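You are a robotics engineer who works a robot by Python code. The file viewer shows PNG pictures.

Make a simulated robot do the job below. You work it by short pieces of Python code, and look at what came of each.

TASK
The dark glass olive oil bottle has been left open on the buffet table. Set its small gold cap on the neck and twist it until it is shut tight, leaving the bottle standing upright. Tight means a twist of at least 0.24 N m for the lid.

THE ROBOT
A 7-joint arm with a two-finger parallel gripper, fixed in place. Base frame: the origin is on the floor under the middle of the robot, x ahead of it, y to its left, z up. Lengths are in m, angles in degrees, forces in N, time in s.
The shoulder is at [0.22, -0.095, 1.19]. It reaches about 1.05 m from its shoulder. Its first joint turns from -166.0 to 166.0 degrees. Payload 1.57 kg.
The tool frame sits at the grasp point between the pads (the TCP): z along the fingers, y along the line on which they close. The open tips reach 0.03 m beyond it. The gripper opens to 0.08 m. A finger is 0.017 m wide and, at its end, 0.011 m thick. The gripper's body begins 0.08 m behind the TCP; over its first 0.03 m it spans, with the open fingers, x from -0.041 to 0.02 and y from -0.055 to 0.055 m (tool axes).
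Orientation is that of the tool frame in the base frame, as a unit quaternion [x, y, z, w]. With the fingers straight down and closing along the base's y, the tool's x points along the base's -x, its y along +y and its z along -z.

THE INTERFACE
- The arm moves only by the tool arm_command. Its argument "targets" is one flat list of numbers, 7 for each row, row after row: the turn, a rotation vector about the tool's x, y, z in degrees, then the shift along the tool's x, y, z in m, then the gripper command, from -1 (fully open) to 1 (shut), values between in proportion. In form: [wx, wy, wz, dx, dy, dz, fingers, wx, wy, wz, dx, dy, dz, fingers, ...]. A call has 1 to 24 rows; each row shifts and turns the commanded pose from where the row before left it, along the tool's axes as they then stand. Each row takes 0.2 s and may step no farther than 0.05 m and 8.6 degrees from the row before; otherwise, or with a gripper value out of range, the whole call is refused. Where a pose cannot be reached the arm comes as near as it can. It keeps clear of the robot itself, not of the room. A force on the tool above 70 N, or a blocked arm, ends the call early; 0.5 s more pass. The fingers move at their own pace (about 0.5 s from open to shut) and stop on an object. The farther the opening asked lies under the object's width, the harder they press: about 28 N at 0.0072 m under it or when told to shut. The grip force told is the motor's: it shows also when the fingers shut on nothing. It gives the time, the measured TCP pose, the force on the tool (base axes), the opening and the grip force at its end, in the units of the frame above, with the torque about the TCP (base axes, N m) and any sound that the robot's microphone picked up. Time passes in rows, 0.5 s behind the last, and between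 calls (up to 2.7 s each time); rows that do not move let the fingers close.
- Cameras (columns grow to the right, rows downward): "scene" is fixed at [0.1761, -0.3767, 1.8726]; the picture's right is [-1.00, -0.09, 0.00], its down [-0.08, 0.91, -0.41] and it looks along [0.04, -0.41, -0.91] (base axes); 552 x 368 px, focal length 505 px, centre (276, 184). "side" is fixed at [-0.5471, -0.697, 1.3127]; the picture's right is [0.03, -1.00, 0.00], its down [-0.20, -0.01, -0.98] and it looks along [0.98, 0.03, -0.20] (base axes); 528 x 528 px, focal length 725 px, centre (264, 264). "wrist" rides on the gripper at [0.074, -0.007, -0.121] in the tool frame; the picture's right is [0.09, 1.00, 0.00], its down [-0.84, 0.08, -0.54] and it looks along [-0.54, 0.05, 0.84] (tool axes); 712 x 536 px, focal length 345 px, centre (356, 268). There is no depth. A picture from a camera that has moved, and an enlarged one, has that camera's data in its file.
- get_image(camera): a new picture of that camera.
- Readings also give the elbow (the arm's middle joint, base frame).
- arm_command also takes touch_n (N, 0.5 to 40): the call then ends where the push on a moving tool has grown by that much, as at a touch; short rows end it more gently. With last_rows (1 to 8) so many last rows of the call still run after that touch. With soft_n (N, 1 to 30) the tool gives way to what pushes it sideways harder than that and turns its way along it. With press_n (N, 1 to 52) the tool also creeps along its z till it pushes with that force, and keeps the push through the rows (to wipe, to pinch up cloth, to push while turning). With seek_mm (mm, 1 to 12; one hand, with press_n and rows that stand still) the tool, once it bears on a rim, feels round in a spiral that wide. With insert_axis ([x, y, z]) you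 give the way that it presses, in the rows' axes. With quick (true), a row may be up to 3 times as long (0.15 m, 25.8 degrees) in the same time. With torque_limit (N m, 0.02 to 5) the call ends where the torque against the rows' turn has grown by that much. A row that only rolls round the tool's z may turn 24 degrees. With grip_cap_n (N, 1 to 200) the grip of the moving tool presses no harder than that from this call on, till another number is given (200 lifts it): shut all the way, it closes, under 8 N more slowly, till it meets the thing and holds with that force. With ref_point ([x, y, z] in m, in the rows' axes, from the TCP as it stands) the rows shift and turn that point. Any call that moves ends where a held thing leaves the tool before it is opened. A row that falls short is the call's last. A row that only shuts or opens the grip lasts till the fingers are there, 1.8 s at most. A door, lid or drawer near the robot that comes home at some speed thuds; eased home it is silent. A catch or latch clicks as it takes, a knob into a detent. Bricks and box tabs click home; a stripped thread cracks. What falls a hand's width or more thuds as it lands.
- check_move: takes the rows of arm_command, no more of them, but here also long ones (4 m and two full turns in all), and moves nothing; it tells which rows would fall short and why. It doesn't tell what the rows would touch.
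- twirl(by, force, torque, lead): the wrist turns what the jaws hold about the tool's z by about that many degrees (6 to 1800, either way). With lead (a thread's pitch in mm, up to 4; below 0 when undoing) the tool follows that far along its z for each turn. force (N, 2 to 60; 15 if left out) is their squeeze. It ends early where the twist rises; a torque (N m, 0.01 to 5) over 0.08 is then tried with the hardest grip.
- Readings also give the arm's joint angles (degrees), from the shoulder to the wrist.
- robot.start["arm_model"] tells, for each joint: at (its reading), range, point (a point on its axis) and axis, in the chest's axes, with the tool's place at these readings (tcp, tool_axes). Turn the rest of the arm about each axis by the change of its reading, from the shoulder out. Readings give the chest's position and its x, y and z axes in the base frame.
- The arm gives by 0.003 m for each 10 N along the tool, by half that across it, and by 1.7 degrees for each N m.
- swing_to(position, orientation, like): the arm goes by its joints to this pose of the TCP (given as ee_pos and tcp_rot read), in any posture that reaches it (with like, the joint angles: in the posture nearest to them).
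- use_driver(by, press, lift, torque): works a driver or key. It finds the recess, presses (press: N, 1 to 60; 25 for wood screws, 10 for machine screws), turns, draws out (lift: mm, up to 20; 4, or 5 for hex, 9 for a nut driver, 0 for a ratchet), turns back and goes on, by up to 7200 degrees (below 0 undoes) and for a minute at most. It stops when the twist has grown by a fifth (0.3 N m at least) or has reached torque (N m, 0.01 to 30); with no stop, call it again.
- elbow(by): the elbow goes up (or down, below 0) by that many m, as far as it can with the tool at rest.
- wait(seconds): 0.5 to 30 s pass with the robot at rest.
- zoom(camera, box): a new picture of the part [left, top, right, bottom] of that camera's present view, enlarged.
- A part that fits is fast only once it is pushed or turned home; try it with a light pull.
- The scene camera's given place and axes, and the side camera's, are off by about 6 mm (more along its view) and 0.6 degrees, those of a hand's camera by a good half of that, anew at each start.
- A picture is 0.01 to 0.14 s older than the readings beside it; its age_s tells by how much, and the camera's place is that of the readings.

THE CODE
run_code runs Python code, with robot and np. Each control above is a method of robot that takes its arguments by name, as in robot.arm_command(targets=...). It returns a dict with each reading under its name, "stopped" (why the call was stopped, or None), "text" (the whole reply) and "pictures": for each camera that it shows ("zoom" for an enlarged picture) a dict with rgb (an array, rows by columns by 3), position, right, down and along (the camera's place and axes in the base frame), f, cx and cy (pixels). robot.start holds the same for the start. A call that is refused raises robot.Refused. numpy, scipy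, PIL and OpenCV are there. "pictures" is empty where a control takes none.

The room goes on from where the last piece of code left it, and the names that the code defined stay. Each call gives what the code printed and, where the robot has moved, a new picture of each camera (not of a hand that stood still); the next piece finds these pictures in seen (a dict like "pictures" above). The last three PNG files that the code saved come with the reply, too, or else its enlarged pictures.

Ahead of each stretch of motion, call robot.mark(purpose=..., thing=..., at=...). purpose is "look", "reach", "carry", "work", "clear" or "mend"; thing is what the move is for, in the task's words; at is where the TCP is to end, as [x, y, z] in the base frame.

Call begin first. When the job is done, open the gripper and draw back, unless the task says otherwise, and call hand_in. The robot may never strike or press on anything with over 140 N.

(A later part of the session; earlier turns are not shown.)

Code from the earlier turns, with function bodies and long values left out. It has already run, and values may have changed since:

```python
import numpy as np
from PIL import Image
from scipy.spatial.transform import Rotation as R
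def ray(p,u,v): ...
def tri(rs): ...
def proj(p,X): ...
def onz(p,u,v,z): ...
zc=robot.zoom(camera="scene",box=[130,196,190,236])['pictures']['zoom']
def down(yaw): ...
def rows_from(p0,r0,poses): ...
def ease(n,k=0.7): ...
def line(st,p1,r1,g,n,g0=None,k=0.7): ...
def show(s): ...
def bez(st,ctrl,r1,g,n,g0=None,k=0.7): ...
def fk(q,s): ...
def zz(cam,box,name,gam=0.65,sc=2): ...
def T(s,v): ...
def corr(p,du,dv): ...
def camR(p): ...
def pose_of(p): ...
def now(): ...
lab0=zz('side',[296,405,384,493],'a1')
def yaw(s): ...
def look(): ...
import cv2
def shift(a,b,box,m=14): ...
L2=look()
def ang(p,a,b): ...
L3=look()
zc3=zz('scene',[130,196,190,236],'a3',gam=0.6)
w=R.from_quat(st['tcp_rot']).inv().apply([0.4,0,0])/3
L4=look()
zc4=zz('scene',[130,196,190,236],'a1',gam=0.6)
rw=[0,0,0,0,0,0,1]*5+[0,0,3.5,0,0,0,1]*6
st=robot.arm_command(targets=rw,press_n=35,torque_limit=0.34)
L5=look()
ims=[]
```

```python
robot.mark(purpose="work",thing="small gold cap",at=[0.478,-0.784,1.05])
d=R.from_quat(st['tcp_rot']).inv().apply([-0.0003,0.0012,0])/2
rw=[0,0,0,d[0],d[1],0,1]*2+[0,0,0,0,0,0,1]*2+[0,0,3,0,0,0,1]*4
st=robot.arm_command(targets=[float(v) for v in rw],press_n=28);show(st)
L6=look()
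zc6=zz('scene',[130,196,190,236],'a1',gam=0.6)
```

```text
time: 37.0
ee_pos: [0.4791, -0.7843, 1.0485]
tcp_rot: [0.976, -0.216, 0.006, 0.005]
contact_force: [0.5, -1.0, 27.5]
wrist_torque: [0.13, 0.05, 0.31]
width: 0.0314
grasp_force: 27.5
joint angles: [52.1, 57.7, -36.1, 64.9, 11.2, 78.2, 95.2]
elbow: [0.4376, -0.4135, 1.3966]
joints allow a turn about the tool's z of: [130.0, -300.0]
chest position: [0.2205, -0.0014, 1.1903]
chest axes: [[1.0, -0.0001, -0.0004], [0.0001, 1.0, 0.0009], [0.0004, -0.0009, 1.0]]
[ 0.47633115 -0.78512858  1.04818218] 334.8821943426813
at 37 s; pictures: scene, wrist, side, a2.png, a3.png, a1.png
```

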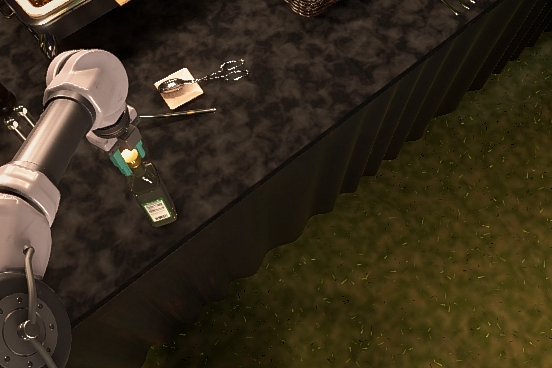

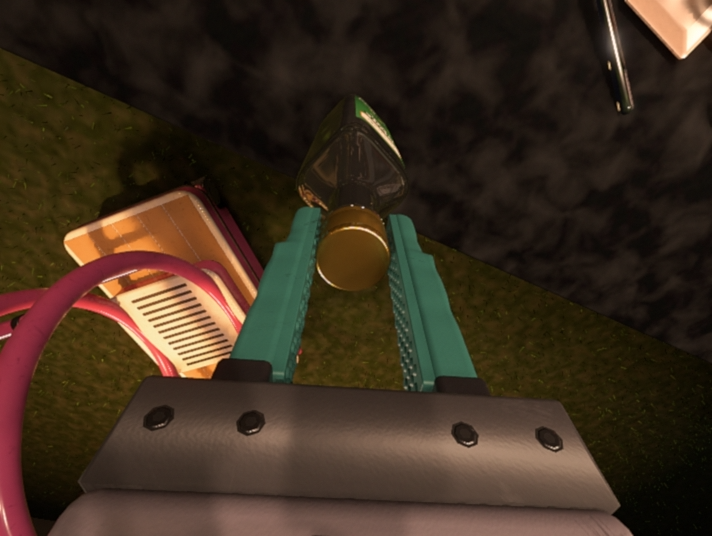

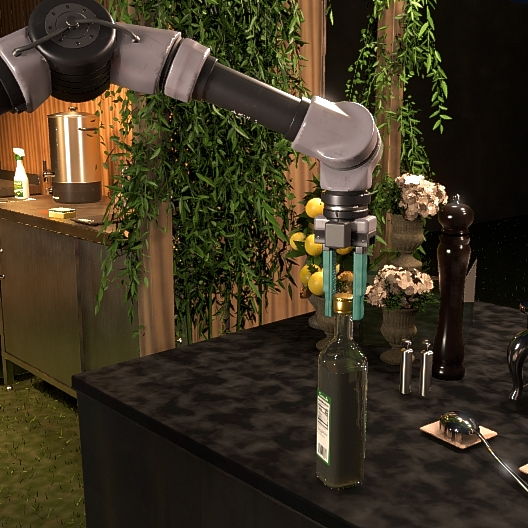

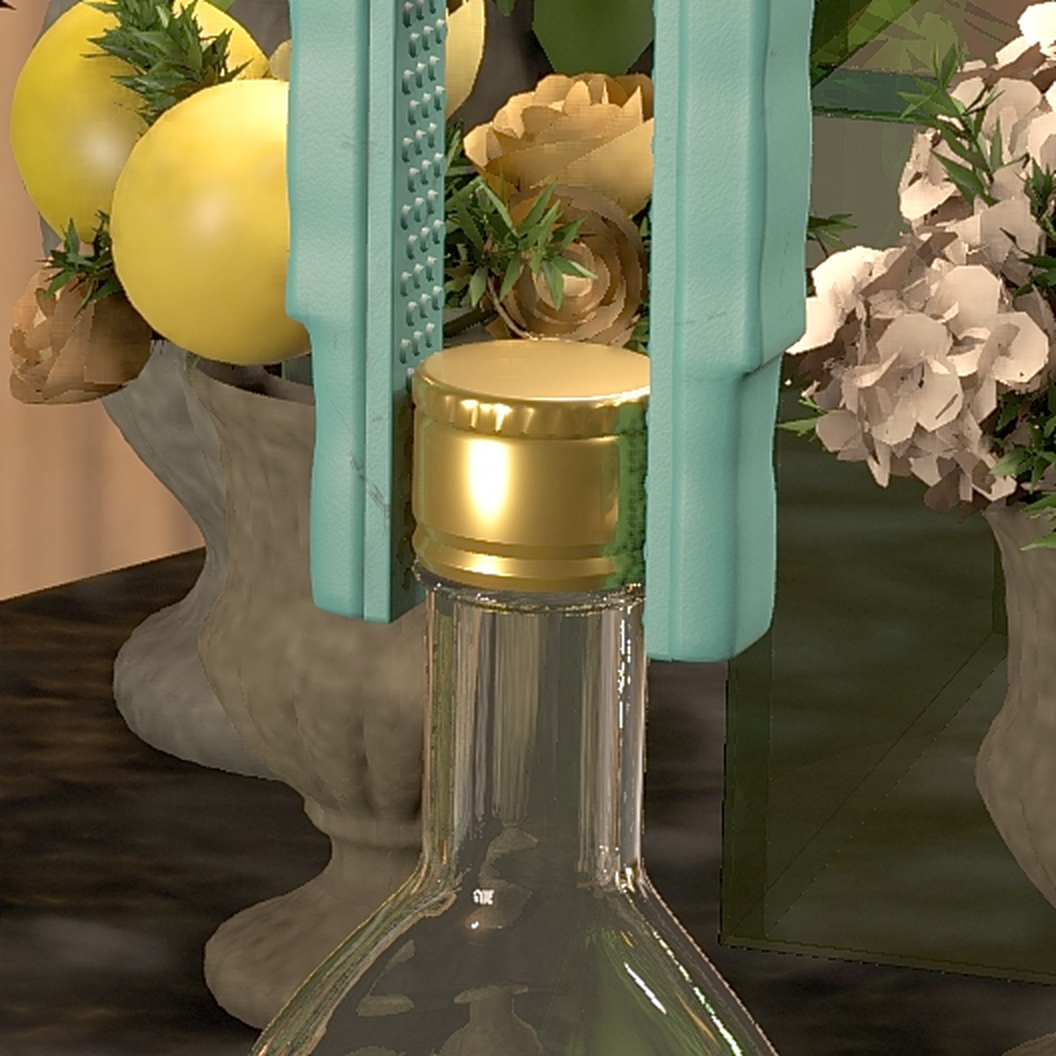

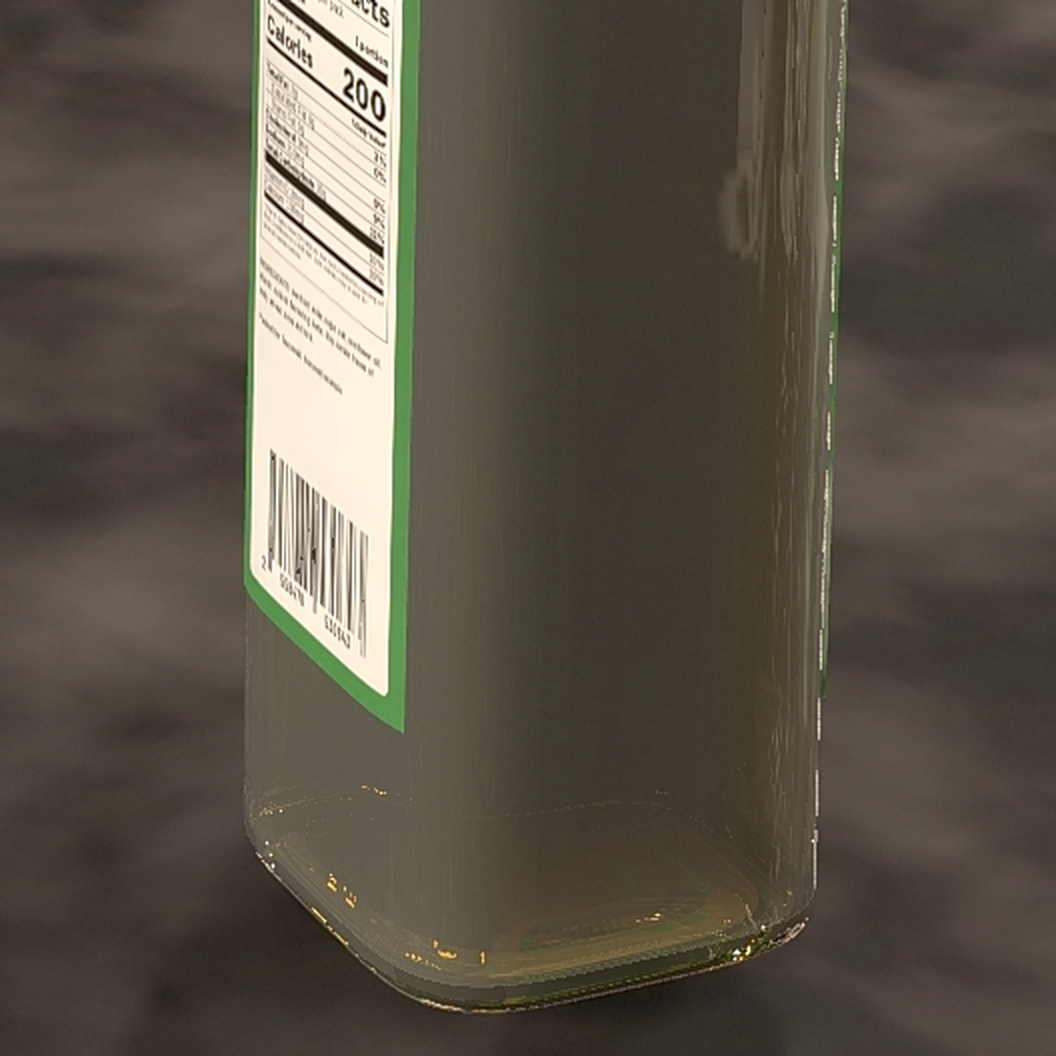

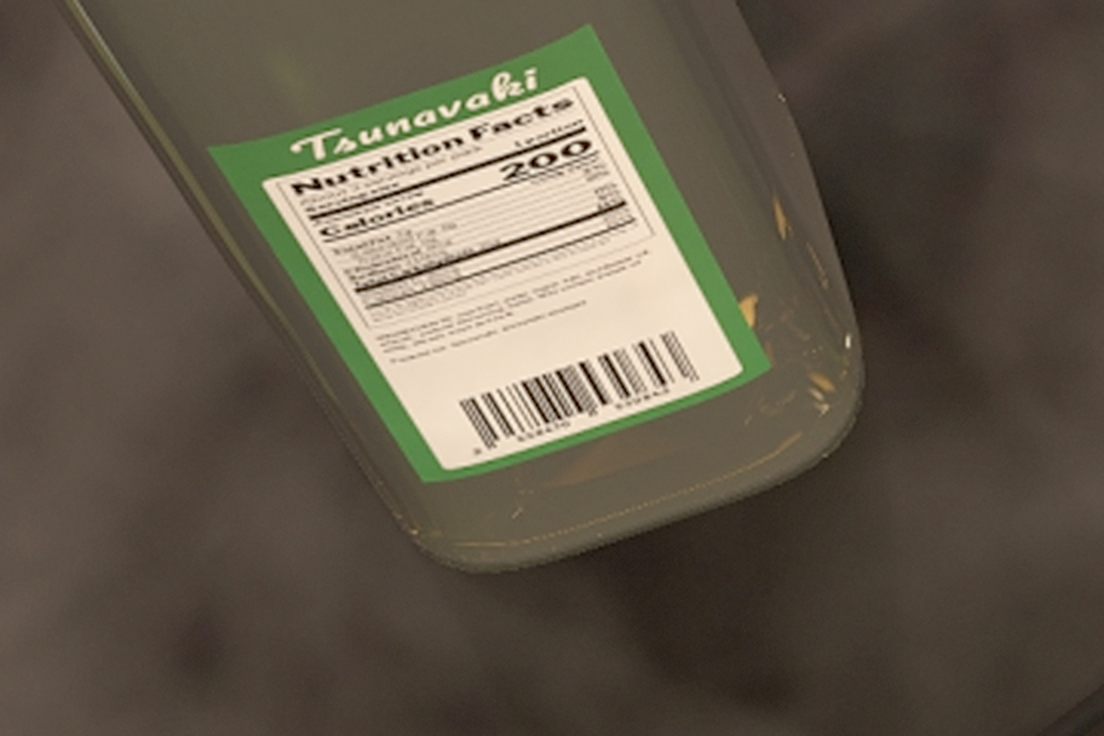

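```python
robot.mark(purpose="clear",thing="olive oil bottle",at=[0.455,-0.73,1.20])
r=R.from_quat(st['tcp_rot'])
def row(v,g): return [0,0,0,*r.inv().apply(v),g]
rw=row([0,-0.0003,0.005],1)+row([0,-0.0003,0.003],1)+row([0,0,0],-1)
for v in ([0,0,0.012],[0,0,0.025],[0,0,0.033],[-0.004,0.009,0.033],[-0.008,0.018,0.026],[-0.008,0.018,0.016],[-0.004,0.009,0.006]): rw+=row(v,-1)
rw=[float(v) for v in rw]
c=robot.check_move(targets=rw);print(c['text'])
if 'every row' in c['text']:
    st=robot.arm_command(targets=rw);show(st)
    zz('side',[299,265,387,353],'a1')
    zz('side',[230,280,450,500],'a2')
print(ang(zc6,(770,369),(424,484)))
```

```text
every row is in reach
time: 40.3
ee_pos: [0.4528, -0.7308, 1.1949]
tcp_rot: [0.975, -0.222, 0.006, 0.004]
contact_force: [0.3, 0.0, 0.1]
wrist_torque: [-0.01, -0.02, -0.03]
width: 0.0797
grasp_force: 0.0
joint angles: [47.3, 42.6, -40.7, 72.3, 2.0, 88.0, 92.3]
elbow: [0.4171, -0.3478, 1.4879]
joints allow a turn about the tool's z of: [150.0, -300.0]
chest position: [0.2218, -0.0016, 1.1886]
chest axes: [[1.0, -0.0001, -0.0009], [0.0001, 1.0, 0.0018], [0.0009, -0.0018, 1.0]]
(np.float64(25.024292075034456), np.float64(0.043664564609674994))
at 40 s; pictures: scene, wrist, side, a1.png, a2.png
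```

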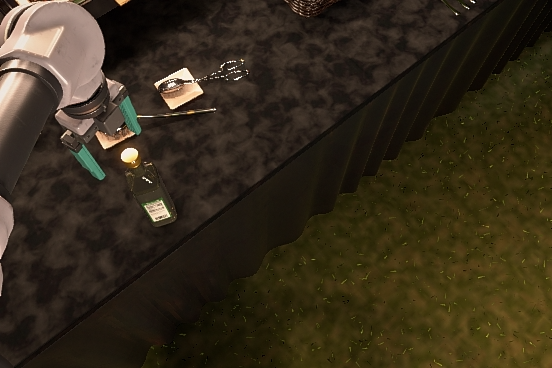

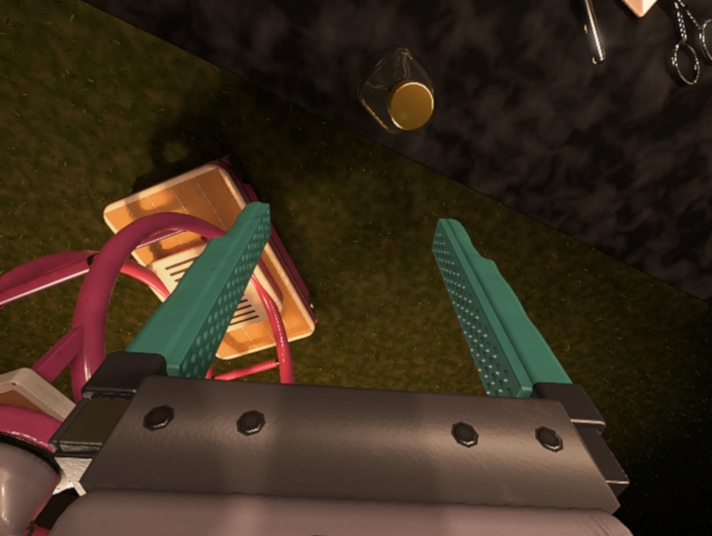

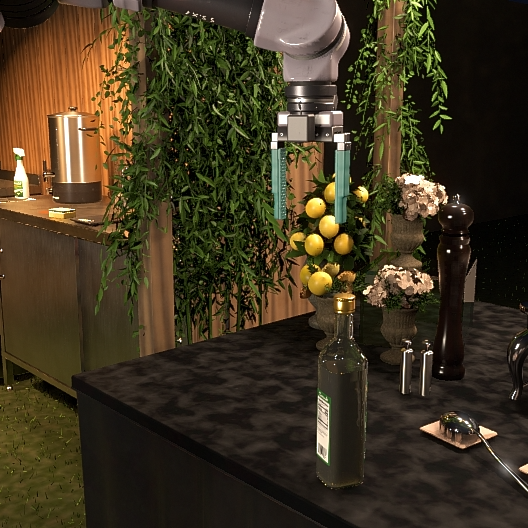

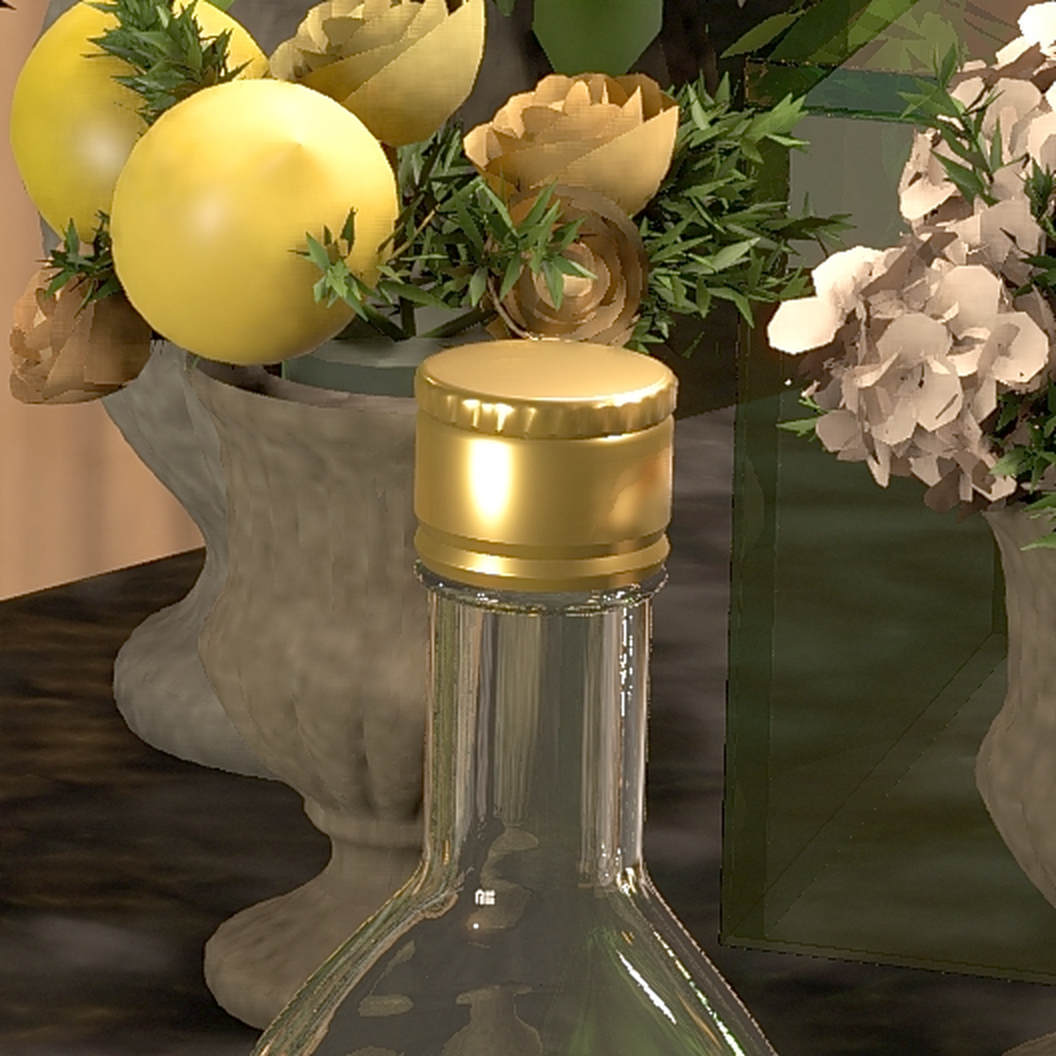

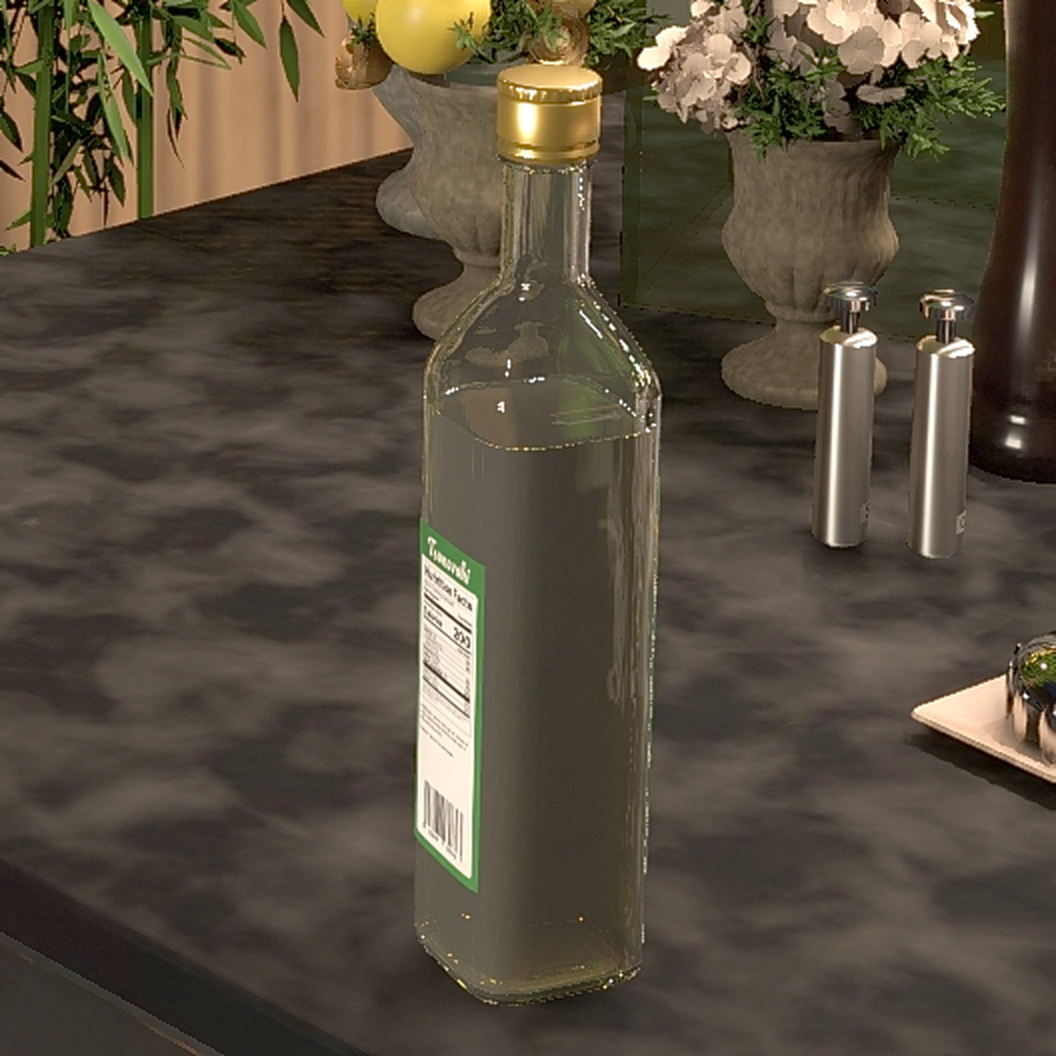

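Request:
hand_in()

```text
Handed in.
```

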